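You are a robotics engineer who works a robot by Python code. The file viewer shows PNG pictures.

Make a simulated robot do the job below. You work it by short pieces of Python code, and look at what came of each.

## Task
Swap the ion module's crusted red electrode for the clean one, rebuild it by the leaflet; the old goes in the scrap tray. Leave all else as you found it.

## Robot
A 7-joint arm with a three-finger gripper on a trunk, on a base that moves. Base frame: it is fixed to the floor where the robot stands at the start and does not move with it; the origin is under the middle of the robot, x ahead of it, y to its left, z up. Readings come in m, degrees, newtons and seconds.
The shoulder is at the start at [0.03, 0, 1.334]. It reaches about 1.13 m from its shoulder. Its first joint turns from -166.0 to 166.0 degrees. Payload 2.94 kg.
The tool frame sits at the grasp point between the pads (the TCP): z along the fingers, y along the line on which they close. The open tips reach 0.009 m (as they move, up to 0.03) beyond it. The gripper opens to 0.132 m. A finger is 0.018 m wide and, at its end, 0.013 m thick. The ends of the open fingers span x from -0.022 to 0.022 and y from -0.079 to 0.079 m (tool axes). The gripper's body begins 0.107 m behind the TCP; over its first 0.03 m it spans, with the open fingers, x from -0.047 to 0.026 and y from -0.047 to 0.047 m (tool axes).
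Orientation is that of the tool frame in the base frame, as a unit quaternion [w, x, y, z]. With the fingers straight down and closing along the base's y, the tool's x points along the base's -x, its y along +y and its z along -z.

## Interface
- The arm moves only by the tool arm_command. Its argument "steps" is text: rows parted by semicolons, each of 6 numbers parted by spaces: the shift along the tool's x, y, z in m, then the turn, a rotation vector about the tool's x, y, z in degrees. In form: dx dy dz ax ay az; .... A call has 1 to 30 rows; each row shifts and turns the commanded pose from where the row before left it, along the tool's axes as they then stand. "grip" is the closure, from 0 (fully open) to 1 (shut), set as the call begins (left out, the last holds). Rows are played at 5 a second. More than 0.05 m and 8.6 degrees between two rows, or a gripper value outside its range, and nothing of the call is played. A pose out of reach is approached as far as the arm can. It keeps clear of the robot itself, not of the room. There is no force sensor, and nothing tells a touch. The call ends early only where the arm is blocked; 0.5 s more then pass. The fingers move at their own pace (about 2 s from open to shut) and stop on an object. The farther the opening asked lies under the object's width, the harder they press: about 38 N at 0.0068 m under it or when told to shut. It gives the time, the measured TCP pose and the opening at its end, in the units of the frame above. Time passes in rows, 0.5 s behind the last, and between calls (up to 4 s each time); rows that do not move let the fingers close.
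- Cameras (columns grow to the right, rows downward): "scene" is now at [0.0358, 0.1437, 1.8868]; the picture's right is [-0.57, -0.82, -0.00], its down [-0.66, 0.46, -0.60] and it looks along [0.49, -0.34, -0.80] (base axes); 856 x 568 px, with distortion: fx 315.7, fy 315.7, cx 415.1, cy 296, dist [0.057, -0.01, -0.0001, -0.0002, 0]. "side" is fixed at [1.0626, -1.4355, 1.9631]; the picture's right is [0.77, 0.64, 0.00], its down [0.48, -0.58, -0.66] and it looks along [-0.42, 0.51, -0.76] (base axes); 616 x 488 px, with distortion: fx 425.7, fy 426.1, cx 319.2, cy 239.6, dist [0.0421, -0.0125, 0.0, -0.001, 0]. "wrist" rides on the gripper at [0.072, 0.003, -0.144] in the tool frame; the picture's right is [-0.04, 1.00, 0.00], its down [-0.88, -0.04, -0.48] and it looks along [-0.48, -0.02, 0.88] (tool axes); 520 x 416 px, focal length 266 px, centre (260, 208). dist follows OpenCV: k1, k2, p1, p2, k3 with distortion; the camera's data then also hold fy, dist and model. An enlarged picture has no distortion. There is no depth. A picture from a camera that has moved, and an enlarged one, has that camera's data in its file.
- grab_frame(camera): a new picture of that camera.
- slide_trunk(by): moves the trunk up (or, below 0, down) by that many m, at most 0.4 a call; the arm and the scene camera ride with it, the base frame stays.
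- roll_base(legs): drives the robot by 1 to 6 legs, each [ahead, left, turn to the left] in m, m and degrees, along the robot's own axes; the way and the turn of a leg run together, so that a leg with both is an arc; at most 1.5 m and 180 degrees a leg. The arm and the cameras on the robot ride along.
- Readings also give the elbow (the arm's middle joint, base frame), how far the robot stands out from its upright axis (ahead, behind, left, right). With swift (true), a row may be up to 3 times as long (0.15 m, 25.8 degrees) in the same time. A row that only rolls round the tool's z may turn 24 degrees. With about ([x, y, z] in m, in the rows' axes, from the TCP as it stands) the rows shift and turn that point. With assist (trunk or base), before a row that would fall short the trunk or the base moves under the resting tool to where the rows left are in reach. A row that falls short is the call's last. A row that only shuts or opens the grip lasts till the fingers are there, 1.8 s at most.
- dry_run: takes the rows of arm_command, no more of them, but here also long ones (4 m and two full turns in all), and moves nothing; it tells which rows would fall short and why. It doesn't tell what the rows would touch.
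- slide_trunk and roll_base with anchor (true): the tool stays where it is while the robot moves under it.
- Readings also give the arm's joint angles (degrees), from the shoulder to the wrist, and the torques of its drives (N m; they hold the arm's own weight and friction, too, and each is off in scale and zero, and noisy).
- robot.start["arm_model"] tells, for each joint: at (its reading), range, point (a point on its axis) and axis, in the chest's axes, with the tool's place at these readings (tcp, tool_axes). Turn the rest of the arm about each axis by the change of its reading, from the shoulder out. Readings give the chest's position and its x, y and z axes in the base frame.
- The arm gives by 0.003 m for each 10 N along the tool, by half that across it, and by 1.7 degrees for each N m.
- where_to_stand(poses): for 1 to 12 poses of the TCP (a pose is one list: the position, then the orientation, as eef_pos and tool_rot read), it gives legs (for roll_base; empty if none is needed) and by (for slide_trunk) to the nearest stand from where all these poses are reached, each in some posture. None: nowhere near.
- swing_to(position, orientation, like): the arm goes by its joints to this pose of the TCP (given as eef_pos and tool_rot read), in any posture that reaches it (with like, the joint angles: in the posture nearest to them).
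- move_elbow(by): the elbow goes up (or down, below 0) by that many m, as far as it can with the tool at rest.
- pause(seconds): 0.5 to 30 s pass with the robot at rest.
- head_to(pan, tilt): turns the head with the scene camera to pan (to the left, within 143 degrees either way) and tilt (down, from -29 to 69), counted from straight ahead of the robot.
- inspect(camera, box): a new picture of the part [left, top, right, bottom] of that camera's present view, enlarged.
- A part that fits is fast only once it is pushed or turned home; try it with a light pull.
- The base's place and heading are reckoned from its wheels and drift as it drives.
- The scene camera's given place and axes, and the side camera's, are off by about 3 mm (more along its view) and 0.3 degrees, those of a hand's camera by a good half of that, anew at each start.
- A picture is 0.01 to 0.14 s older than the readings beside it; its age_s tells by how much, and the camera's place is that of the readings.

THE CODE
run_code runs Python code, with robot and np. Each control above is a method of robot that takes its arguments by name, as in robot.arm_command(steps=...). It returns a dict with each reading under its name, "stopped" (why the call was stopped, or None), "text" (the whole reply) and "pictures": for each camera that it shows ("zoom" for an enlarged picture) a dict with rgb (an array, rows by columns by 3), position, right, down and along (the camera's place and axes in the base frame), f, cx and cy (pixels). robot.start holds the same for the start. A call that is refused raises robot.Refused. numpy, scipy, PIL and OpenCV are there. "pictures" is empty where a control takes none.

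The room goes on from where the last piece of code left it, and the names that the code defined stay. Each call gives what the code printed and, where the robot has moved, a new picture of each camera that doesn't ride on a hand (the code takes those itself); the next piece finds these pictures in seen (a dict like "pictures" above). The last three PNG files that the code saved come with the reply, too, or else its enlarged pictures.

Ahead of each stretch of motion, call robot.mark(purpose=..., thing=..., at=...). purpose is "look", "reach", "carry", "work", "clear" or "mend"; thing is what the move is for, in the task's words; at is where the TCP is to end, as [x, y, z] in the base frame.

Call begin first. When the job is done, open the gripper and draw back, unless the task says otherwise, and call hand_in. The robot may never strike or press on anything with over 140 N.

Request:
begin()

```text
The code runs in /workdir/runs/start0.
t: 0.0
eef_pos: [0.313, -0.4247, 1.1369]
tool_rot: [-0.002, 0.0, 1.0, 0.0]
width: 0.132
joint angles: [56.5, 8.2, 32.7, 99.3, 0.1, 39.7, -56.5]
joint torques: [0.18, -26.89, -19.92, -13.99, 0.17, 0.21, 0.03]
elbow: [0.1453, -0.1756, 1.6962]
trunk travel left (down, up): [-0.398, 0.142]
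robot x, y, heading: [-0.0013, -0.001, 0.2]
stands out: [0.376, 0.27, 0.27, 0.513]
chest position: [0.0035, -0.0022, 1.3332]
chest axes: [[1.0, 0.0, -0.0026], [0.0, 1.0, 0.0022], [0.0026, -0.0022, 1.0]]
head pan, tilt: [-34.6, 53.0]
at 0 s; pictures: scene, side
```

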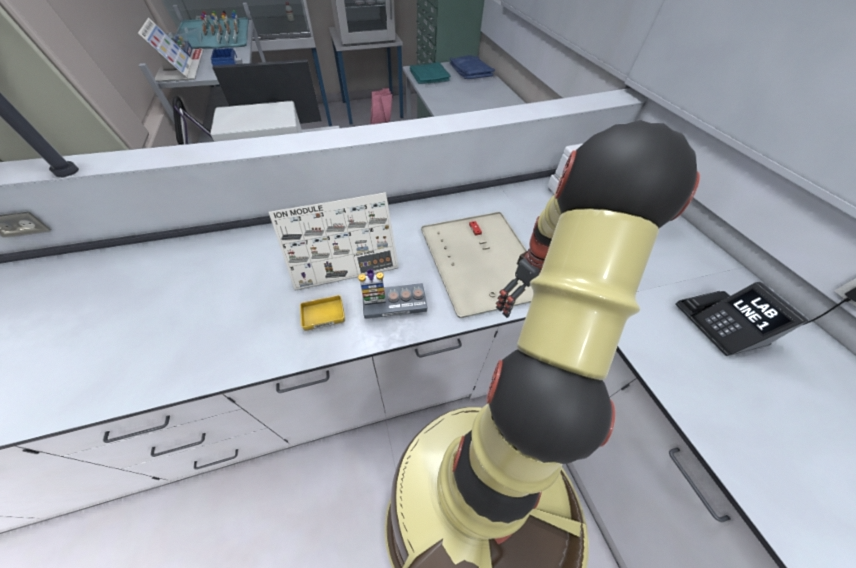

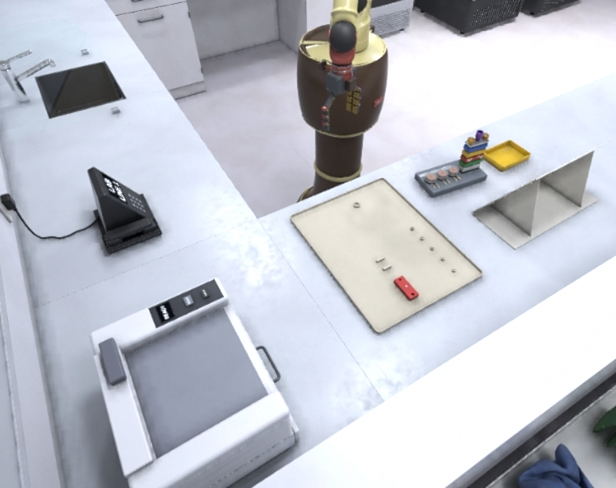

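```python
print(robot.start.keys())
print(robot.start['arm_model'])
from PIL import Image
def save(p,name,scale=1):
    im=Image.fromarray(p['rgb'])
    if scale!=1: im=im.resize((im.width*scale,im.height*scale),Image.LANCZOS)
    im.save(name)
r=robot.inspect(camera='scene',box=[262,185,402,295]); z1=r['pictures']['zoom']; save(z1,'a.png')
print({k:v for k,v in z1.items() if k!='rgb'}, z1['rgb'].shape)
r=robot.inspect(camera='scene',box=[340,255,440,330]); z2=r['pictures']['zoom']; save(z2,'b.png')
r=robot.inspect(camera='scene',box=[410,200,550,325]); z3=r['pictures']['zoom']; save(z3,'c.png')
```

```text
dict_keys(['stopped', 'text', 't', 'eef_pos', 'tool_rot', 'width', 'joint angles', 'joint torques', 'elbow', 'trunk travel left (down, up)', 'robot x, y, heading', 'stands out', 'chest position', 'chest axes', 'head pan, tilt', 'pictures', 'arm_model'])
{'at': [56.5, 8.18, 32.66, 99.32, 0.05, 39.73, -56.55], 'range': [[-164.0, 164.0], [-84.0, 118.0], [-26.0, 95.0], [2.0, 147.0], [-164.0, 164.0], [-115.0, 115.0], [-172.0, 172.0]], 'point': [[0.027, 0.0025, -0.1769], [0.0265, 0.0029, 0.0011], [0.0435, -0.0231, 0.2226], [0.1412, -0.171, 0.3651], [0.2058, -0.2683, 0.2907], [0.3056, -0.4188, 0.0757], [0.3059, -0.419, 0.0057]], 'axis': [[0.0026, -0.0022, -1.0], [0.8339, 0.5519, 0.0009], [0.8339, 0.5519, 0.0009], [0.8339, 0.5519, 0.0009], [0.3556, -0.5359, -0.7658], [0.8343, 0.5513, 0.0016], [0.0042, -0.0035, -1.0]], 'slides': [False, False, False, False, False, False, False], 'tcp': [0.3067, -0.4197, -0.1923], 'tool_axes': [[-1.0, -0.0001, -0.0042], [-0.0001, 1.0, -0.0035], [0.0042, -0.0035, -1.0]]}
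{'position': array([0.0358, 0.1437, 1.8868]), 'right': array([-5.684e-01, -8.227e-01, -3.000e-04]), 'down': array([-0.6585,  0.4553, -0.5992]), 'along': array([ 0.4931, -0.3404, -0.8006]), 'f': 1642.9, 'cx': 855.1, 'cy': 573.5, 'age_s': 0.108} (569, 856, 3)
at 0 s; pictures: a.png, b.png, c.png
```

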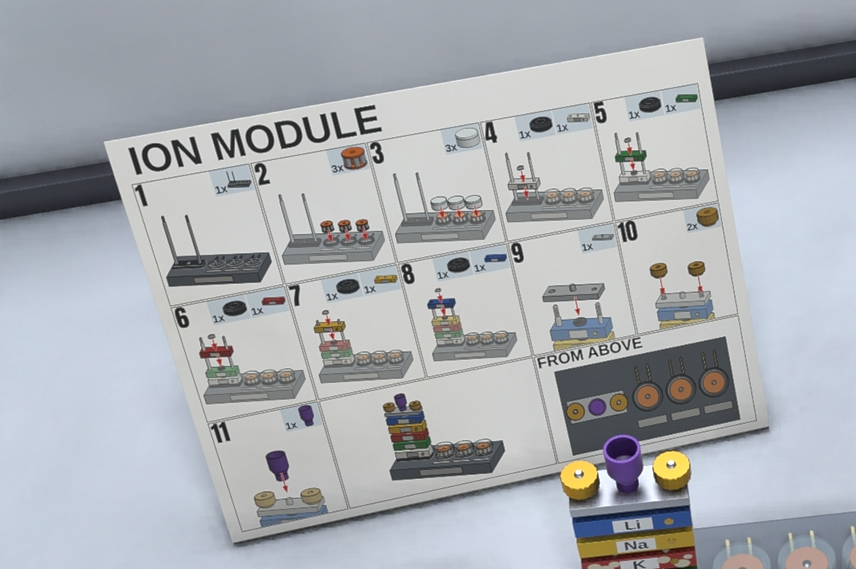

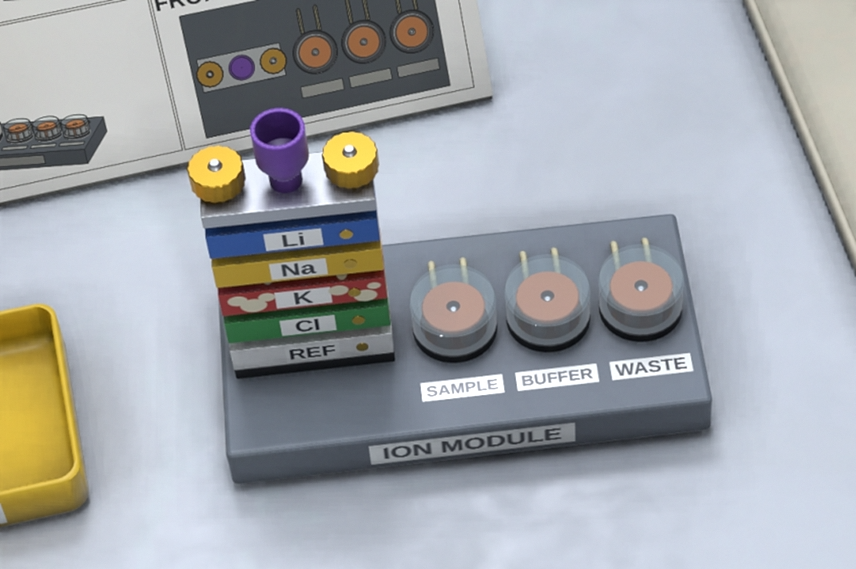

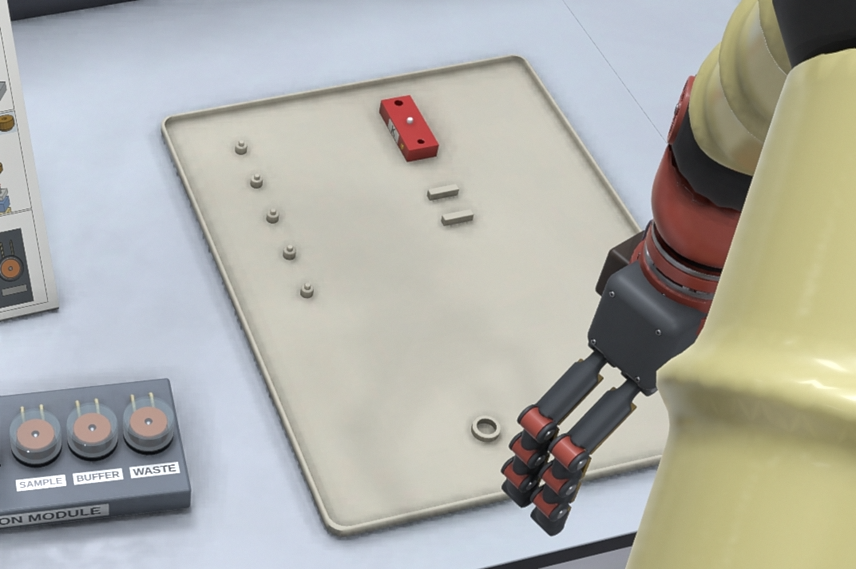

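```python
r=robot.inspect(camera='scene',box=[322,195,394,243]); save(r['pictures']['zoom'],'a.png')
r=robot.inspect(camera='scene',box=[278,228,350,276]); save(r['pictures']['zoom'],'b.png')
r=robot.inspect(camera='scene',box=[330,230,402,278]); save(r['pictures']['zoom'],'c.png')
```

```text
at 0 s; pictures: a.png, b.png, c.png
```

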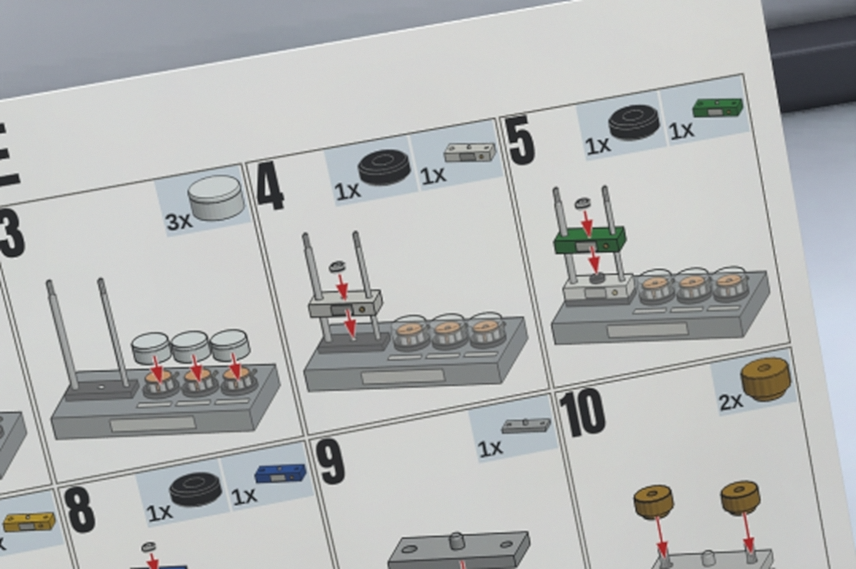

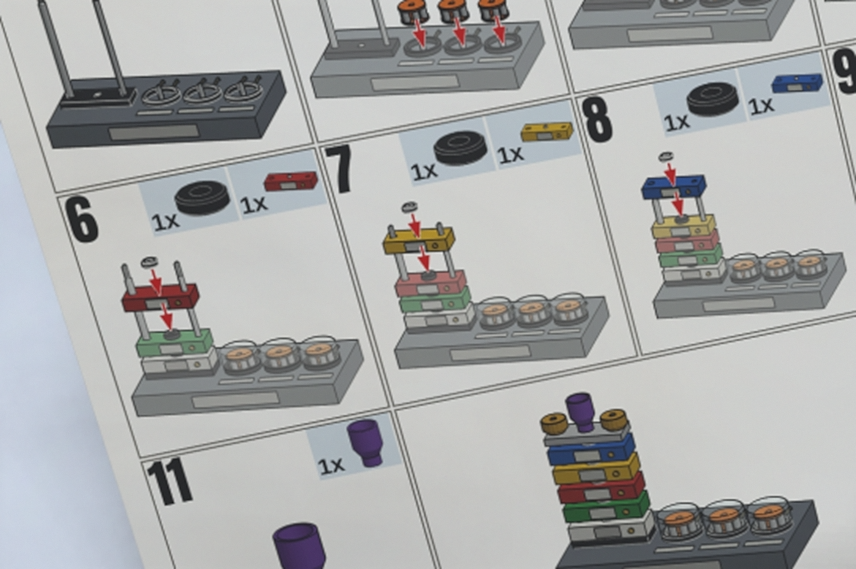

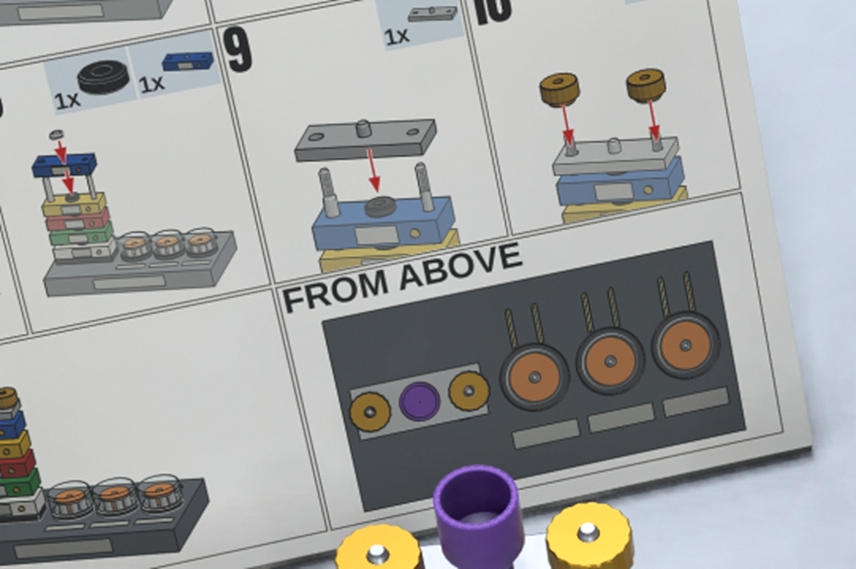

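```python
r=robot.inspect(camera='side',box=[430,115,533,197]); s1=r['pictures']['zoom']; save(s1,'a.png')
r=robot.inspect(camera='side',box=[365,220,468,302]); s2=r['pictures']['zoom']; save(s2,'b.png')
r=robot.inspect(camera='side',box=[325,170,428,252]); s3=r['pictures']['zoom']; save(s3,'c.png')
print({k:v for k,v in s1.items() if k!='rgb'}, s1['rgb'].shape)
```

```text
{'position': array([ 1.0626, -1.4355,  1.9631]), 'right': array([0.7714, 0.6363, 0.    ]), 'down': array([ 0.4807, -0.5828, -0.6551]), 'along': array([-0.4168,  0.5054, -0.7555]), 'f': 2543.4, 'cx': -654.7, 'cy': 739.7, 'age_s': 0.111} (488, 616, 3)
at 0 s; pictures: a.png, b.png, c.png
```

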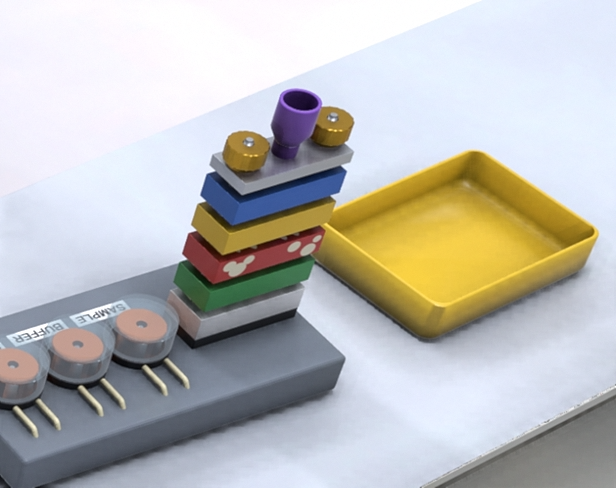

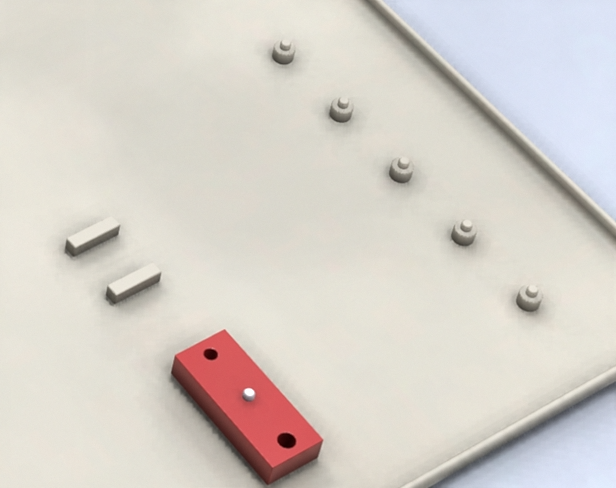

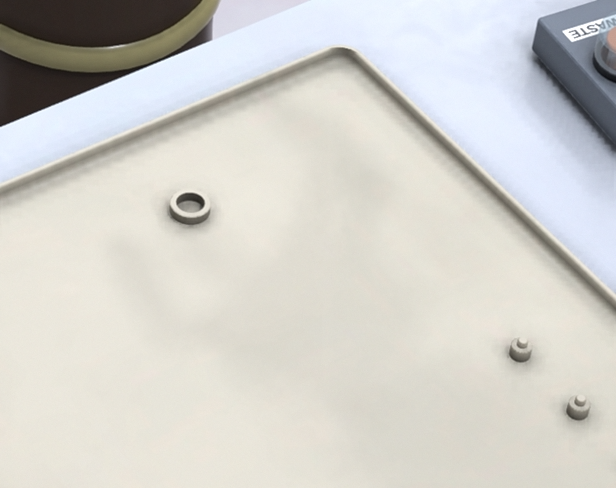

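```python
r=robot.grab_frame(camera='wrist'); w0=r['pictures']['wrist']; save(w0,'a.png',2)
print({k:v for k,v in w0.items() if k!='rgb'})
print(r['text'])
r=robot.inspect(camera='side',box=[280,50,390,140]); save(r['pictures']['zoom'],'b.png')
r=robot.inspect(camera='scene',box=[470,245,580,325]); save(r['pictures']['zoom'],'c.png')
print({k:v for k,v in robot.start['pictures']['scene'].items() if k!='rgb'})
```

```text
{'position': array([ 0.2402, -0.4196,  1.2797]), 'right': array([0.0435, 0.9991, 0.0015]), 'down': array([ 0.8791, -0.039 ,  0.4752]), 'along': array([ 0.4748, -0.0193, -0.8799]), 'f': 265.8, 'cx': 260.0, 'cy': 208.0, 'age_s': 0.094}
taken
{'position': array([0.0358, 0.1437, 1.8868]), 'right': array([-5.684e-01, -8.227e-01, -3.000e-04]), 'down': array([-0.6585,  0.4553, -0.5992]), 'along': array([ 0.4931, -0.3404, -0.8006]), 'f': 315.7, 'cx': 415.1, 'cy': 296.0, 'fy': 315.7, 'dist': array([ 0.057 , -0.01  , -0.0001, -0.0002,  0.    ]), 'model': 'radial', 'age_s': 0.108}
at 0 s; pictures: a.png, b.png, c.png
```

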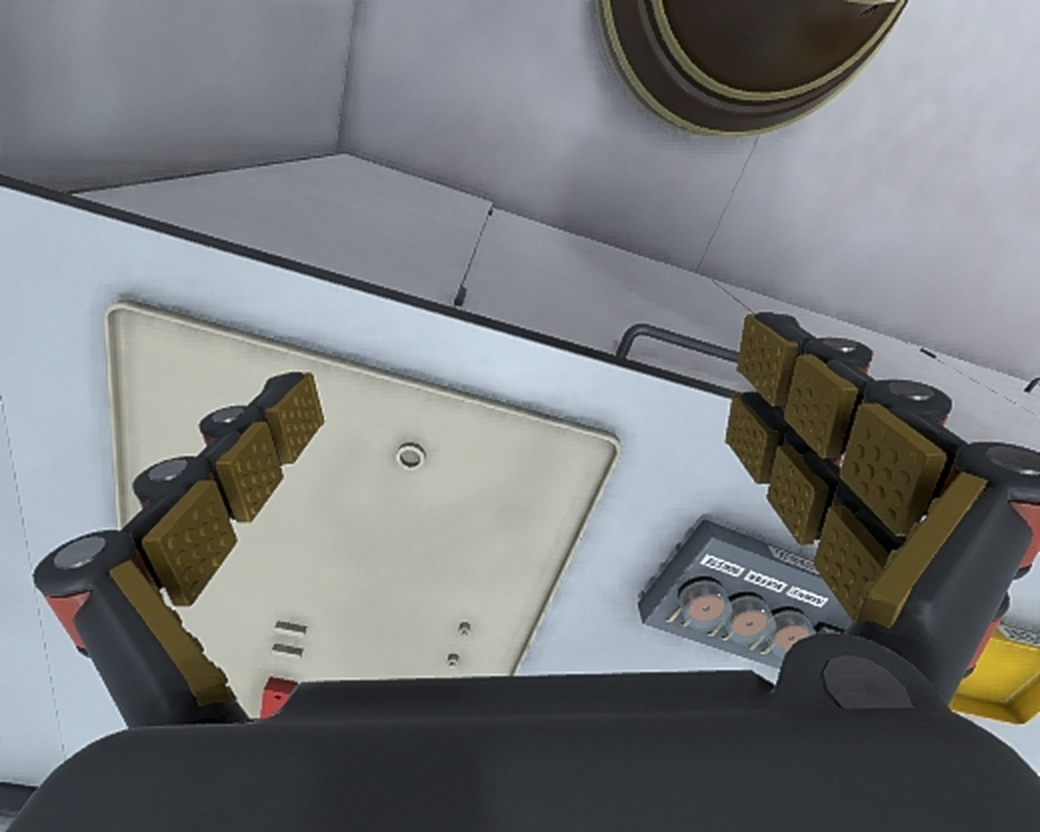

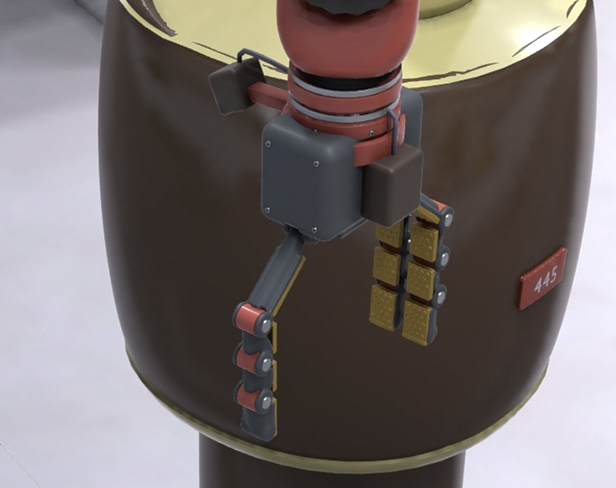

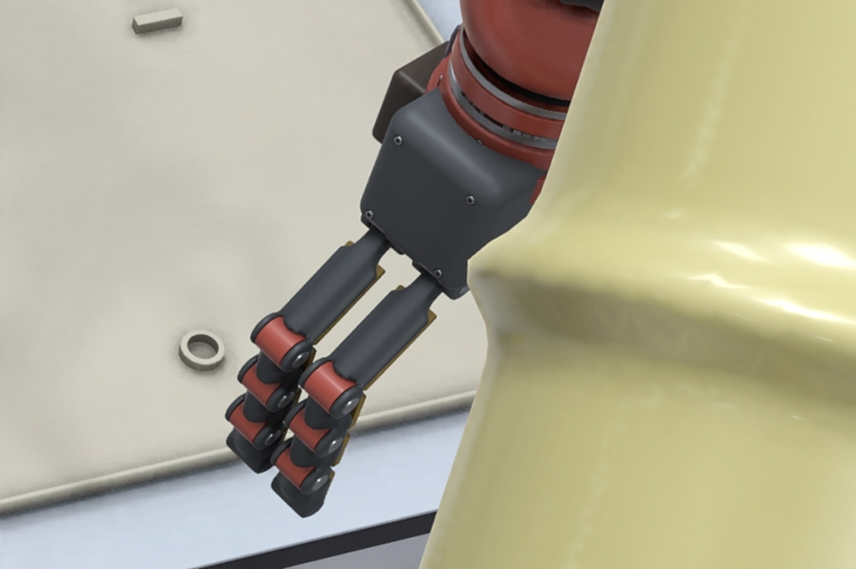

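```python
import cv2
from scipy.spatial.transform import Rotation as Rot
from scipy.optimize import least_squares
np.set_printoptions(precision=4,suppress=True,linewidth=150)
def ray(p,uv):
    u,v=uv
    if 'dist' in p:
        K=np.array([[p['f'],0,p['cx']],[0,p.get('fy',p['f']),p['cy']],[0,0,1.]])
        x,y=cv2.undistortPoints(np.array([[[u,v]]],float),K,np.array(p['dist']))[0,0]
    else:
        x=(u-p['cx'])/p['f']; y=(v-p['cy'])/p['f']
    d=x*np.array(p['right'])+y*np.array(p['down'])+np.array(p['along'])
    return np.array(p['position']),d/np.linalg.norm(d)
def proj(p,X):
    X=np.atleast_2d(X)-np.array(p['position'])
    z=X@p['along']; x=X@p['right']/z; y=X@p['down']/z
    if 'dist' in p:
        k1,k2,p1,p2,k3=p['dist']; r2=x*x+y*y; s=1+k1*r2+k2*r2**2+k3*r2**3
        x,y=x*s+2*p1*x*y+p2*(r2+2*x*x), y*s+p1*(r2+2*y*y)+2*p2*x*y
    return np.stack([x*p['f']+p['cx'],y*p.get('fy',p['f'])+p['cy']],-1).squeeze()
def tri(*obs):
    A=np.zeros((3,3));b=np.zeros(3);rs=[]
    for p,uv in obs:
        o,d=ray(p,uv); M=np.eye(3)-np.outer(d,d);A+=M;b+=M@o;rs.append((o,M))
    X=np.linalg.solve(A,b)
    return X,np.array([np.linalg.norm(M@(X-o)) for o,M in rs])
def onz(p,uv,z):
    o,d=ray(p,uv); return o+d*(z-o[2])/d[2]
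print('nutL',tri((z2,(214,164)),(s1,(333,117))))
print('nutR',tri((z2,(349,150)),(s1,(247,142))))
print('cup',tri((z2,(278,128)),(s1,(299,101))))
print('pump1',tri((z2,(453,308)),(s1,(141,324))))
print('pump2',tri((z2,(547,296)),(s1,(77,344))))
print('pump3',tri((z2,(641,286)),(s1,(12,364))))
print('newnip',tri((z3,(409,120)),(s2,(249,393))))
print('hole far',tri((z3,(398.5,103)),(s2,(286.5,440))))
print('hole near',tri((z3,(420.5,141)),(s2,(210.5,354))))
for a,b in zip([(241,143),(257,176),(273,211),(290,248),(307,286)],[(532,290),(467,225),(404,161),(344,101),(285,44)]):
    print('peg',tri((z3,a),(s2,b)))
print('ring',tri((z3,(486,426)),(s3,(190,202))))
print('bar far',tri((z3,(443,189)),(s2,(134,279))))
print('bar near',tri((z3,(457,215)),(s2,(93,232))))
print('mat corner',tri((z3,(338,531)),(s3,(341,48))))
```

```text
nutL (array([ 0.7095, -0.0999,  1.0729]), array([0.003, 0.003]))
nutR (array([ 0.6818, -0.1537,  1.0728]), array([0.0025, 0.0025]))
cup (array([ 0.6953, -0.1273,  1.0926]), array([0.0028, 0.0028]))
pump1 (array([ 0.6634, -0.1883,  0.9494]), array([0.0032, 0.0032]))
pump2 (array([ 0.6427, -0.2301,  0.9499]), array([0.0028, 0.0028]))
pump3 (array([ 0.6214, -0.2716,  0.95  ]), array([0.0028, 0.0028]))
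newnip (array([ 0.8009, -0.7162,  0.9216]), array([0.0019, 0.0019]))
hole far (array([ 0.829 , -0.7268,  0.9189]), array([0.0023, 0.0023]))
hole near (array([ 0.7727, -0.7068,  0.9195]), array([0.002, 0.002]))
peg (array([ 0.8771, -0.5632,  0.9137]), array([0.0026, 0.0026]))
peg (array([ 0.8302, -0.5469,  0.9142]), array([0.0028, 0.0028]))
peg (array([ 0.7826, -0.5296,  0.9148]), array([0.0027, 0.0027]))
peg (array([ 0.7353, -0.5126,  0.9146]), array([0.0029, 0.0029]))
peg (array([ 0.6883, -0.4958,  0.9144]), array([0.0023, 0.0023]))
ring (array([ 0.4772, -0.5214,  0.9118]), array([0.0019, 0.0019]))
bar far (array([ 0.7142, -0.6859,  0.9117]), array([0.0018, 0.0018]))
bar near (array([ 0.6801, -0.6733,  0.9113]), array([0.0017, 0.0017]))
mat corner (array([ 0.4676, -0.3501,  0.9114]), array([0.003, 0.003]))
at 0 s; pictures: none, as the robot has not moved
```

```python
sc=robot.start['pictures']['scene']; sd=robot.start['pictures']['side']
u=np.array([np.cos(np.radians(-19.7)),np.sin(np.radians(-19.7)),0]); v=np.array([-u[1],u[0],0])
def uv(X): return np.array([X@u,X@v,X[2]])
for n,px in [('front edge',(0,446)),('front edge',(225,392)),('front edge',(372,354)),('front edge',(500,323)),('right edge',(620,347)),('right edge',(700,455)),('right edge',(785,566))]:
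    X=onz(sc,px,0.9); print(n,X,uv(X))
for n,px in [('corner',(257,219)),('right edge',(180,105)),('front',(400,163)),('front',(600,86))]:
    X=onz(sd,px,0.9); print('side',n,X,uv(X))
r=robot.inspect(camera='scene',box=[270,270,380,345]); z4=r['pictures']['zoom']; save(z4,'a.png')
print('leaflet',[onz(z1,px,0.9) for px in [(232,543),(768,428)]])
print('leaflet top',tri((z1,(105,141)),(sd,(594,151))),tri((z1,(703,38)),(sd,(474,212))))
r=robot.inspect(camera='side',box=[460,130,616,255]); s4=r['pictures']['zoom']; save(s4,'b.png')
r=robot.inspect(camera='scene',box=[350,263,395,310]); z5=r['pictures']['zoom']; save(z5,'c.png')
```

```text
front edge [0.8678 0.9523 0.9   ] [0.496  1.1891 0.9   ]
front edge [0.673  0.4252 0.9   ] [0.4903 0.6271 0.9   ]
front edge [ 0.5234 -0.0135  0.9   ] [0.4973 0.1637 0.9   ]
front edge [ 0.3658 -0.461   0.9   ] [ 0.4998 -0.3107  0.9   ]
right edge [ 0.0668 -0.7277  0.9   ] [ 0.3082 -0.6626  0.9   ]
right edge [-0.2493 -0.6092  0.9   ] [-0.0293 -0.6575  0.9   ]
right edge [-0.4697 -0.5328  0.9   ] [-0.2626 -0.6599  0.9   ]
side corner [ 0.2511 -0.7883  0.9   ] [ 0.5021 -0.6575  0.9   ]
side right edge [-0.5161 -0.5049  0.9   ] [-0.3157 -0.6493  0.9   ]
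side front [ 0.4679 -0.2184  0.9   ] [ 0.5142 -0.0479  0.9   ]
side front [0.8864 0.8479 0.9   ] [0.5487 1.0971 0.9   ]
leaflet [array([0.937 , 0.0977, 0.9   ]), array([ 0.8035, -0.3013,  0.9   ])]
leaflet top (array([1.0542, 0.027 , 1.1278]), array([0.0478, 0.0478])) (array([ 0.9092, -0.4119,  1.1048]), array([0.0867, 0.0867]))
at 0 s; pictures: a.png, b.png, c.png
```

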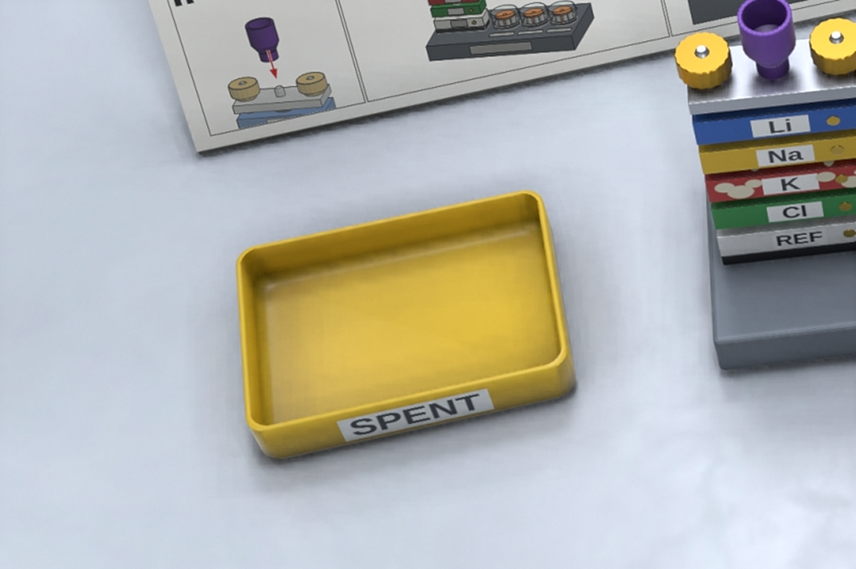

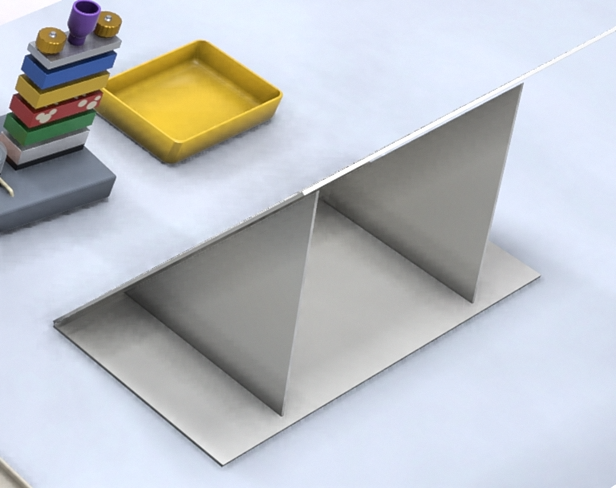

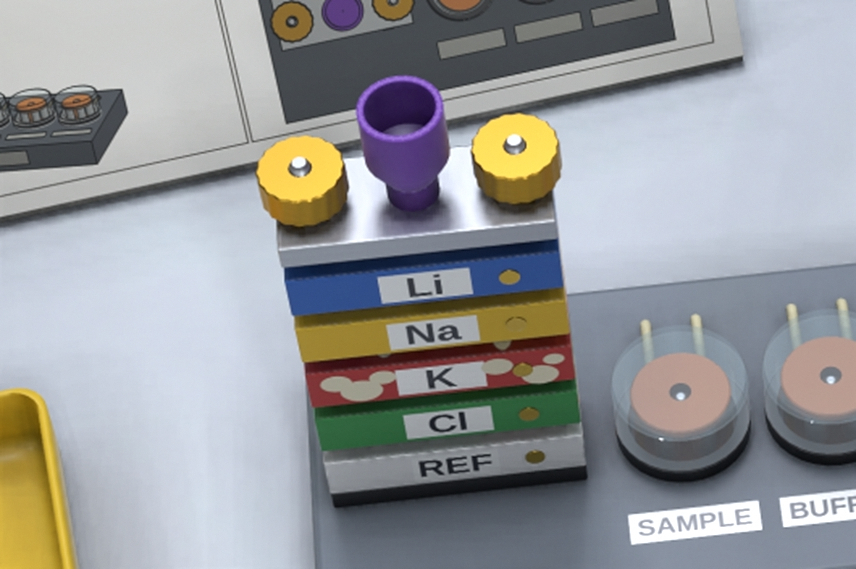

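```python
def Rpsi(psi):
    c,s=np.cos(np.radians(psi)),np.sin(np.radians(psi))
    return np.array([[c,s,0],[s,-c,0],[0,0,-1.]])
def q2R(q): return Rot.from_quat([q[1],q[2],q[3],q[0]]).as_matrix()
def R2q(R):
    q=Rot.from_matrix(R).as_quat(); return [q[3],q[0],q[1],q[2]]
def rows_from(p0,R0,poses):
    rows=[];p=np.array(p0,float);R=R0
    for p1,R1 in poses:
        d=R.T@(np.array(p1)-p); a=Rot.from_matrix(R.T@R1).as_rotvec(degrees=True)
        rows.append(np.r_[d,a]); p=np.array(p1,float);R=R1
    return rows
def fmt(rows): return '; '.join(' '.join('%.5f'%x for x in r) for r in rows)
st=robot.start
print(st['eef_pos'],st['tool_rot'])
shift=0.175*u-0.24*v; print(shift)
for name,P,psi in [('new',[0.801,-0.7165,0.93],160.3),('newhi',[0.801,-0.7165,1.05],160.3),('mod',[0.695,-0.127,1.17],242.8),('modlo',[0.695,-0.127,1.01],242.8),('tray',[0.77,0.03,0.94],250),('ring',[0.477,-0.521,0.95],160)]:
    rows=rows_from(st['eef_pos'],q2R(st['tool_rot']),[(np.array(P)-shift,Rpsi(psi))])
    print(name,robot.dry_run(steps=fmt(rows))['text'])
print(robot.where_to_stand(poses=[[0.801,-0.7165,0.93]+R2q(Rpsi(160.3)),[0.695,-0.127,1.17]+R2q(Rpsi(242.8)),[0.77,0.03,0.94]+R2q(Rpsi(250))])['text'])
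```

```text
[0.313, -0.4247, 1.1369] [-0.002, 0.0, 1.0, 0.0]
[ 0.0839 -0.2849  0.    ]
new every row is in reach
newhi every row is in reach
mod every row is in reach
modlo every row is in reach
tray every row is in reach
ring every row is in reach
legs: [[0.15, -0.225, 0.0]]
by: 0.0
at 0 s; pictures: scene, side
```

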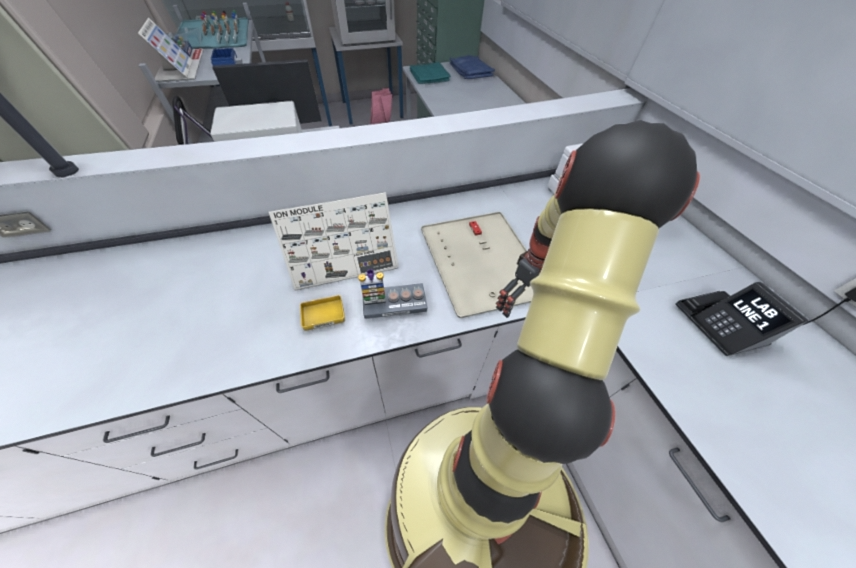

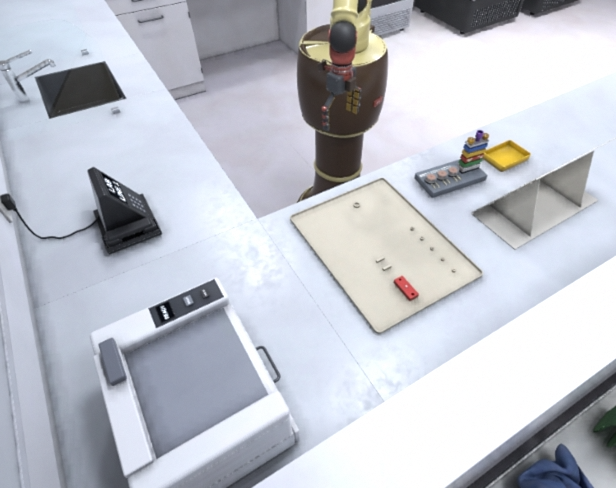

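```python
robot.mark(purpose='reach',thing='ion module',at=[0.52,-0.60,1.137])
r=robot.roll_base(legs=[[0.072,-0.28,15]]); print(r['text']); last=r
w1=robot.grab_frame(camera='wrist')['pictures']['wrist']; save(w1,'a.png',2)
```

```text
t: 1.9
eef_pos: [0.5196, -0.5988, 1.1364]
tool_rot: [-0.002, -0.131, 0.991, 0.002]
width: 0.132
joint angles: [56.3, 7.5, 32.7, 99.9, -0.1, 39.7, -56.2]
joint torques: [0.07, -27.57, -20.01, -13.14, 0.18, 0.32, 0.28]
elbow: [0.2919, -0.3975, 1.7005]
trunk travel left (down, up): [-0.398, 0.142]
robot x, y, heading: [0.1091, -0.2699, 14.9]
stands out: [0.377, 0.276, 0.27, 0.514]
chest position: [0.1143, -0.2765, 1.3324]
chest axes: [[0.9657, 0.2597, -0.0038], [-0.2596, 0.9657, 0.0065], [0.0054, -0.0053, 1.0]]
head pan, tilt: [-34.7, 53.0]
at 2 s; pictures: scene, side, a.png
```

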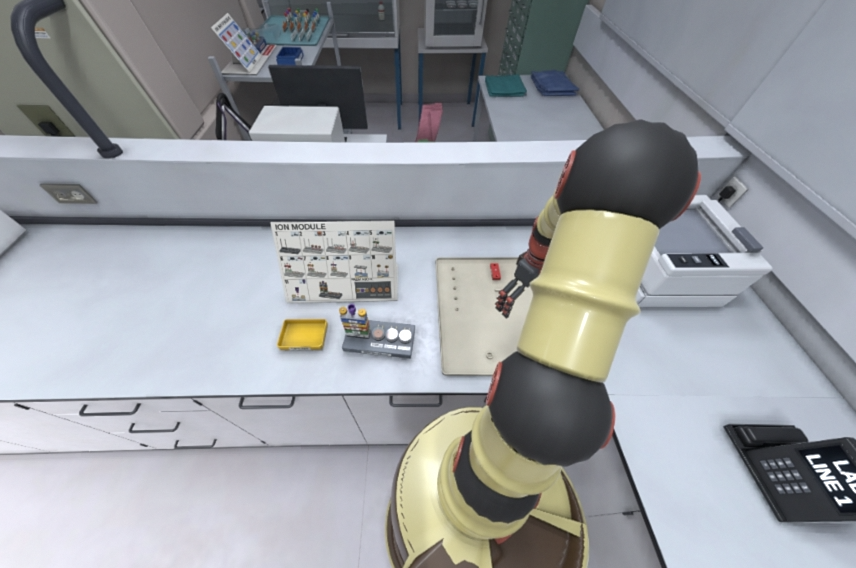

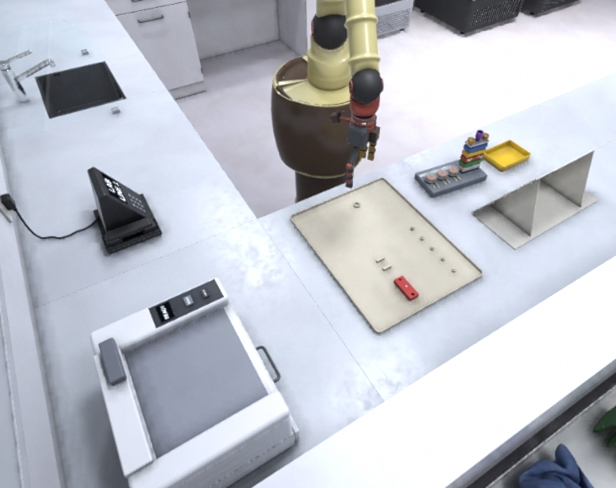

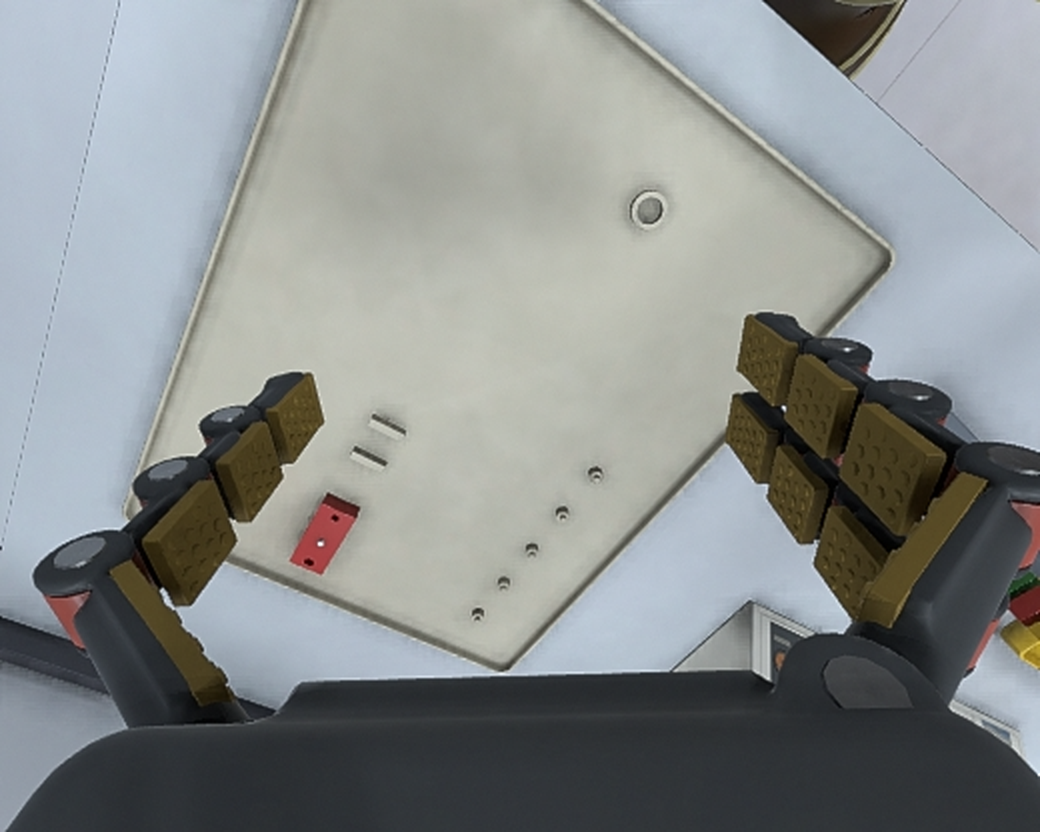

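```python
def zoom(cam,box,name=None):
    p=robot.inspect(camera=cam,box=[float(b) for b in box])['pictures']['zoom']
    if name: save(p,name,2 if cam=='wrist' else 1)
    return p
st1=robot.pause(seconds=0.5); print(st1['text']); last=st1
zA=zoom('scene',[325,298,425,365],'a.png')
zB=zoom('wrist',[135,198,222,290],'b.png')
zC=zoom('wrist',[280,70,367,140],'c.png')
```

```text
t: 2.4
eef_pos: [0.5193, -0.5988, 1.1361]
tool_rot: [-0.002, -0.13, 0.991, 0.002]
width: 0.132
joint angles: [56.5, 8.4, 32.6, 99.1, 0.1, 40.0, -56.6]
joint torques: [-0.19, -26.39, -19.58, -13.99, 0.29, 0.29, 0.06]
elbow: [0.2945, -0.4001, 1.6948]
trunk travel left (down, up): [-0.398, 0.142]
robot x, y, heading: [0.1097, -0.2712, 15.2]
stands out: [0.377, 0.275, 0.27, 0.514]
chest position: [0.1109, -0.271, 1.3339]
chest axes: [[0.9659, 0.2589, -0.0027], [-0.2589, 0.9659, 0.0025], [0.0033, -0.0017, 1.0]]
head pan, tilt: [-34.6, 53.0]
at 2 s; pictures: scene, side, a.png, b.png, c.png
```

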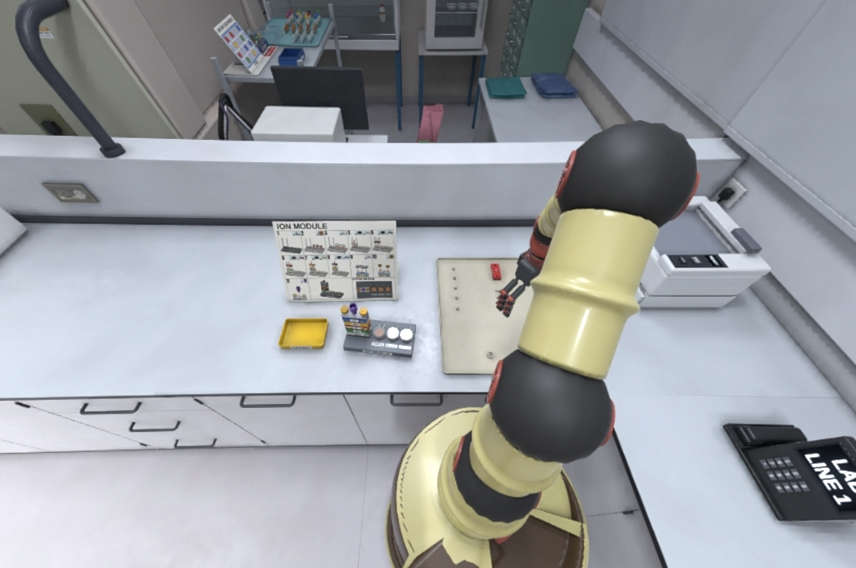

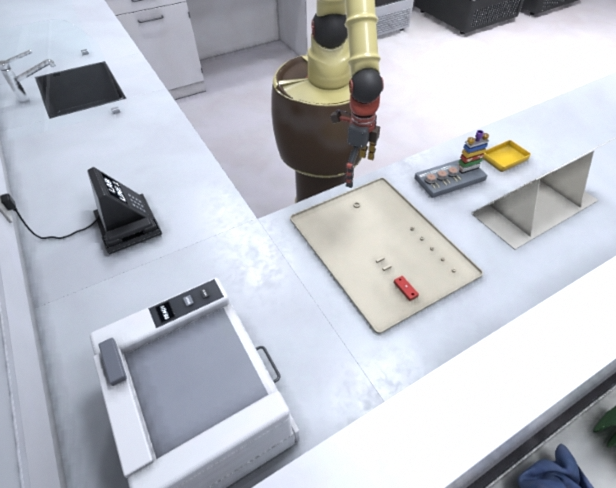

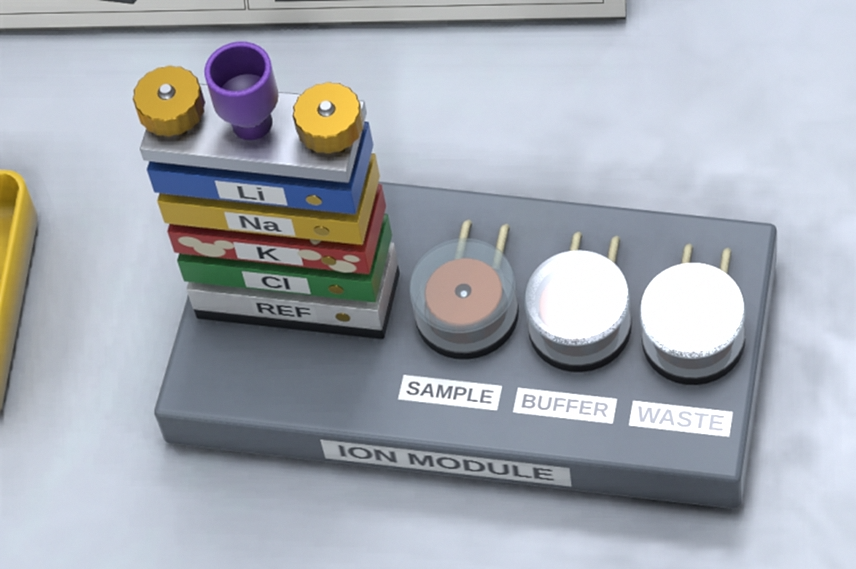

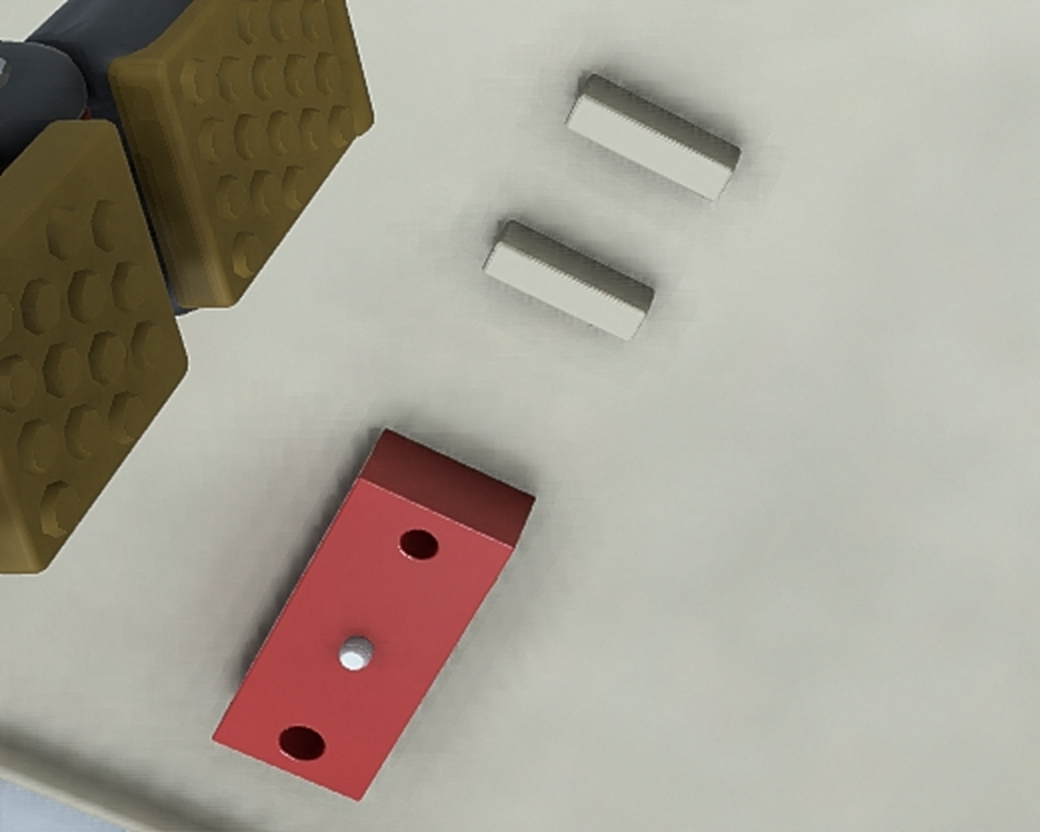

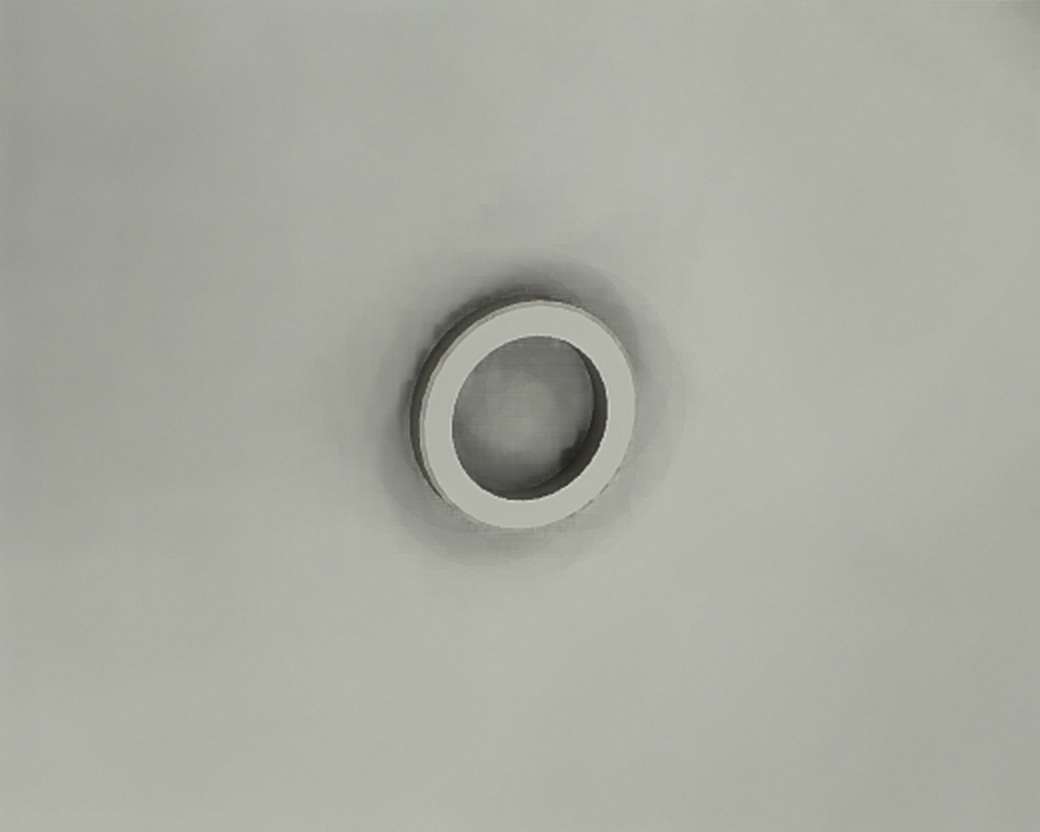

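```python
def h(px): return (px[0]/2,px[1]/2)
print('nutL',tri((zA,(166,90)),(s1,(333,117))),tri((zA,(166,90)),(z2,(214,164))))
print('nutR',tri((zA,(326,106)),(s1,(247,142))),tri((zA,(326,106)),(z2,(349,150))))
print('cup',tri((zA,(239,67)),(s1,(299,101))),tri((zA,(239,67)),(z2,(278,128))))
print('ring',tri((zC,h((528,415))),(s3,(190,202))),tri((zC,h((528,415))),(z3,(486,426))),onz(zC,h((528,415)),0.911))
print('ring dia',np.linalg.norm(onz(zC,h((452,430)),0.911)-onz(zC,h((608,405)),0.911)),np.linalg.norm(onz(zC,h((420,432)),0.911)-onz(zC,h((636,400)),0.911)))
print('nip',tri((zB,h((353,658))),(s2,(249,393))),tri((zB,h((353,658))),(z3,(409,120))))
for z in (0.916,0.919):
    C=[onz(zB,h(p),z) for p in [(360,477),(513,548),(359,800),(212,739)]]
    print(z,C,[np.linalg.norm(C[i]-C[(i+1)%4]) for i in range(4)])
    a,b=onz(zB,h((419,544)),z),onz(zB,h((302,742.5)),z); print('holes',a,b,np.linalg.norm(a-b),np.degrees(np.arctan2(*(b-a)[[1,0]])))
    print('dia',np.linalg.norm(onz(zB,h((398.5,542)),z)-onz(zB,h((439,546)),z)),np.linalg.norm(onz(zB,h((278.5,741)),z)-onz(zB,h((326,745)),z)))
print('bars',onz(zB,h((648,146)),0.911),onz(zB,h((565,289)),0.911))
```

```text
nutL (array([ 0.7097, -0.0995,  1.0725]), array([0.0028, 0.0028])) (array([ 0.7064, -0.101 ,  1.0728]), array([0.0001, 0.0001]))
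nutR (array([ 0.6822, -0.1535,  1.0727]), array([0.0022, 0.0022])) (array([ 0.6796, -0.1547,  1.0727]), array([0.0003, 0.0003]))
cup (array([ 0.6957, -0.1271,  1.0925]), array([0.0025, 0.0025])) (array([ 0.6931, -0.1285,  1.0919]), array([0.0003, 0.0003]))
ring (array([ 0.4774, -0.5206,  0.9107]), array([0.0013, 0.0013])) (array([ 0.4759, -0.5221,  0.9121]), array([0.0005, 0.0005])) [ 0.4764 -0.5216  0.911 ]
ring dia 0.017029108336936005 0.023566102015340165
nip (array([ 0.801 , -0.7148,  0.9191]), array([0.0015, 0.0015])) (array([ 0.7969, -0.7149,  0.9231]), array([0.0008, 0.0008]))
0.916 [array([ 0.7576, -0.7173,  0.916 ]), array([ 0.7684, -0.688 ,  0.916 ]), array([ 0.8406, -0.7138,  0.916 ]), array([ 0.8302, -0.7433,  0.916 ])] [np.float64(0.031207166555850673), np.float64(0.07664465242653644), np.float64(0.0312762835786282), np.float64(0.07708957628323927)]
holes [ 0.7713 -0.7056  0.916 ] [ 0.8272 -0.7256  0.916 ] 0.05944837802260558 -19.723727102586178
dia 0.0076257129346585005 0.009386096234775446
0.919 [array([ 0.755 , -0.7164,  0.919 ]), array([ 0.7658, -0.6874,  0.919 ]), array([ 0.8373, -0.713 ,  0.919 ]), array([ 0.827 , -0.7422,  0.919 ])] [np.float64(0.030949752479228446), np.float64(0.07601244468037305), np.float64(0.03101829938633816), np.float64(0.07645369855750457)]
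holes [ 0.7686 -0.7048  0.919 ] [ 0.8241 -0.7247  0.919 ] 0.058958014717497405 -19.72372710258628
dia 0.0075628118106443685 0.009308674489643969
bars [ 0.6774 -0.6725  0.911 ] [ 0.7107 -0.6842  0.911 ]
at 2 s; pictures: none, as the robot has not moved
```

```python
from scipy.spatial.transform import Slerp
log=[]
def cur(): 
    return np.array(last['eef_pos']),q2R(last['tool_rot'])
def psi_of(R): return np.degrees(np.arctan2(R[1,0],R[0,0]))%360
def tilt_of(R): return np.degrees(R[:2,2])
def polyline(pts,blend):
    pts=[np.array(p,float) for p in pts]; out=[pts[0]]
    for i in range(1,len(pts)-1):
        a,b,c=pts[i-1],pts[i],pts[i+1]
        r=min(blend,0.5*np.linalg.norm(b-a),0.5*np.linalg.norm(c-b))
        p=b+(a-b)/np.linalg.norm(b-a)*r; q=b+(c-b)/np.linalg.norm(c-b)*r
        for t in np.linspace(0,1,12): out.append((1-t)**2*p+2*t*(1-t)*b+t*t*q)
    out.append(pts[-1]); out=np.array(out)
    s=np.r_[0,np.cumsum(np.linalg.norm(np.diff(out,axis=0),axis=1))]
    return out,s
def plan(p0,R0,pts,R1=None,vmax=0.044,acc=0.014,blend=0.04,turn=(0,1),wmax=8.0):
    if R1 is None: R1=R0
    P,s=polyline([p0]+list(pts),blend); L=s[-1]
    sl=Slerp([0,1],Rot.from_matrix([R0,R1]))
    for n in range(1,61):
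        k=np.arange(1,n+1); w=np.minimum(np.minimum(k,n+1-k)*acc,vmax)
        if w.sum()<L-1e-9: continue
        f=np.cumsum(w)/w.sum()
        poses=[(np.array([np.interp(x*L,s,P[:,j]) for j in range(3)]),sl(np.clip((x-turn[0])/(turn[1]-turn[0]),0,1)).as_matrix()) for x in f]
        rows=rows_from(p0,R0,poses)
        if max(np.linalg.norm(r[3:]) for r in rows)<=wmax: return poses
    raise Exception('too long')
def show(r):
    R=q2R(r['tool_rot'])
    print('t',r['t'],'pos',r['eef_pos'],'psi %.2f'%psi_of(R),'tilt',tilt_of(R).round(2),'w',r['width'],'stop',r['stopped'],'\n  q',r['joint angles'],'tau',r['joint torques'])
def send(rows,grip=None,**kw):
    global last
    assert len(rows)<=30,len(rows)
    if grip is not None: kw['grip']=float(grip)
    r=robot.arm_command(steps=fmt(rows),**kw); last=r; log.append(r); show(r); return r
def G(w): return float(np.clip(1-w/0.132,0,1))
PSI=242.8
robot.mark(purpose='reach',thing='purple cup',at=[0.694,-0.128,1.103])
p0,R0=cur()
cmdp,cmdR=np.array([0.694,-0.128,1.15]),Rpsi(PSI)
poses=plan(p0,R0,[[0.66,-0.22,1.17],cmdp],cmdR,blend=0.08)
r=send(rows_from(p0,R0,poses),grip=G(0.044)); print(r['text']); print(r['pictures'].keys())
w2=robot.grab_frame(camera='wrist')['pictures']['wrist']; save(w2,'a.png',2)
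```

```text
t 6.4 pos [0.6919, -0.1279, 1.1529] psi 242.67 tilt [-0.17 -0.37] w 0.0445 stop None 
  q [1.4, 14.6, 29.3, 90.4, -0.3, 45.7, -48.8] tau [-0.43, -29.33, -21.86, -16.01, 0.1, 0.3, 0.18]
t: 6.4
eef_pos: [0.6919, -0.1279, 1.1529]
tool_rot: [-0.003, -0.52, 0.854, -0.002]
width: 0.0445
joint angles: [1.4, 14.6, 29.3, 90.4, -0.3, 45.7, -48.8]
joint torques: [-0.43, -29.33, -21.86, -16.01, 0.1, 0.3, 0.18]
elbow: [0.3678, -0.2038, 1.6848]
joints allow a turn about the tool's z of: [220.0, -120.0]
trunk travel left (down, up): [-0.398, 0.142]
robot x, y, heading: [0.1096, -0.2711, 15.2]
stands out: [0.655, 0.275, 0.272, 0.27]
chest position: [0.1141, -0.2664, 1.3343]
chest axes: [[0.9659, 0.2589, -0.0047], [-0.2589, 0.9659, -0.0008], [0.0043, 0.002, 1.0]]
head pan, tilt: [-34.6, 53.0]
dict_keys([])
at 6 s; pictures: scene, side, a.png
```

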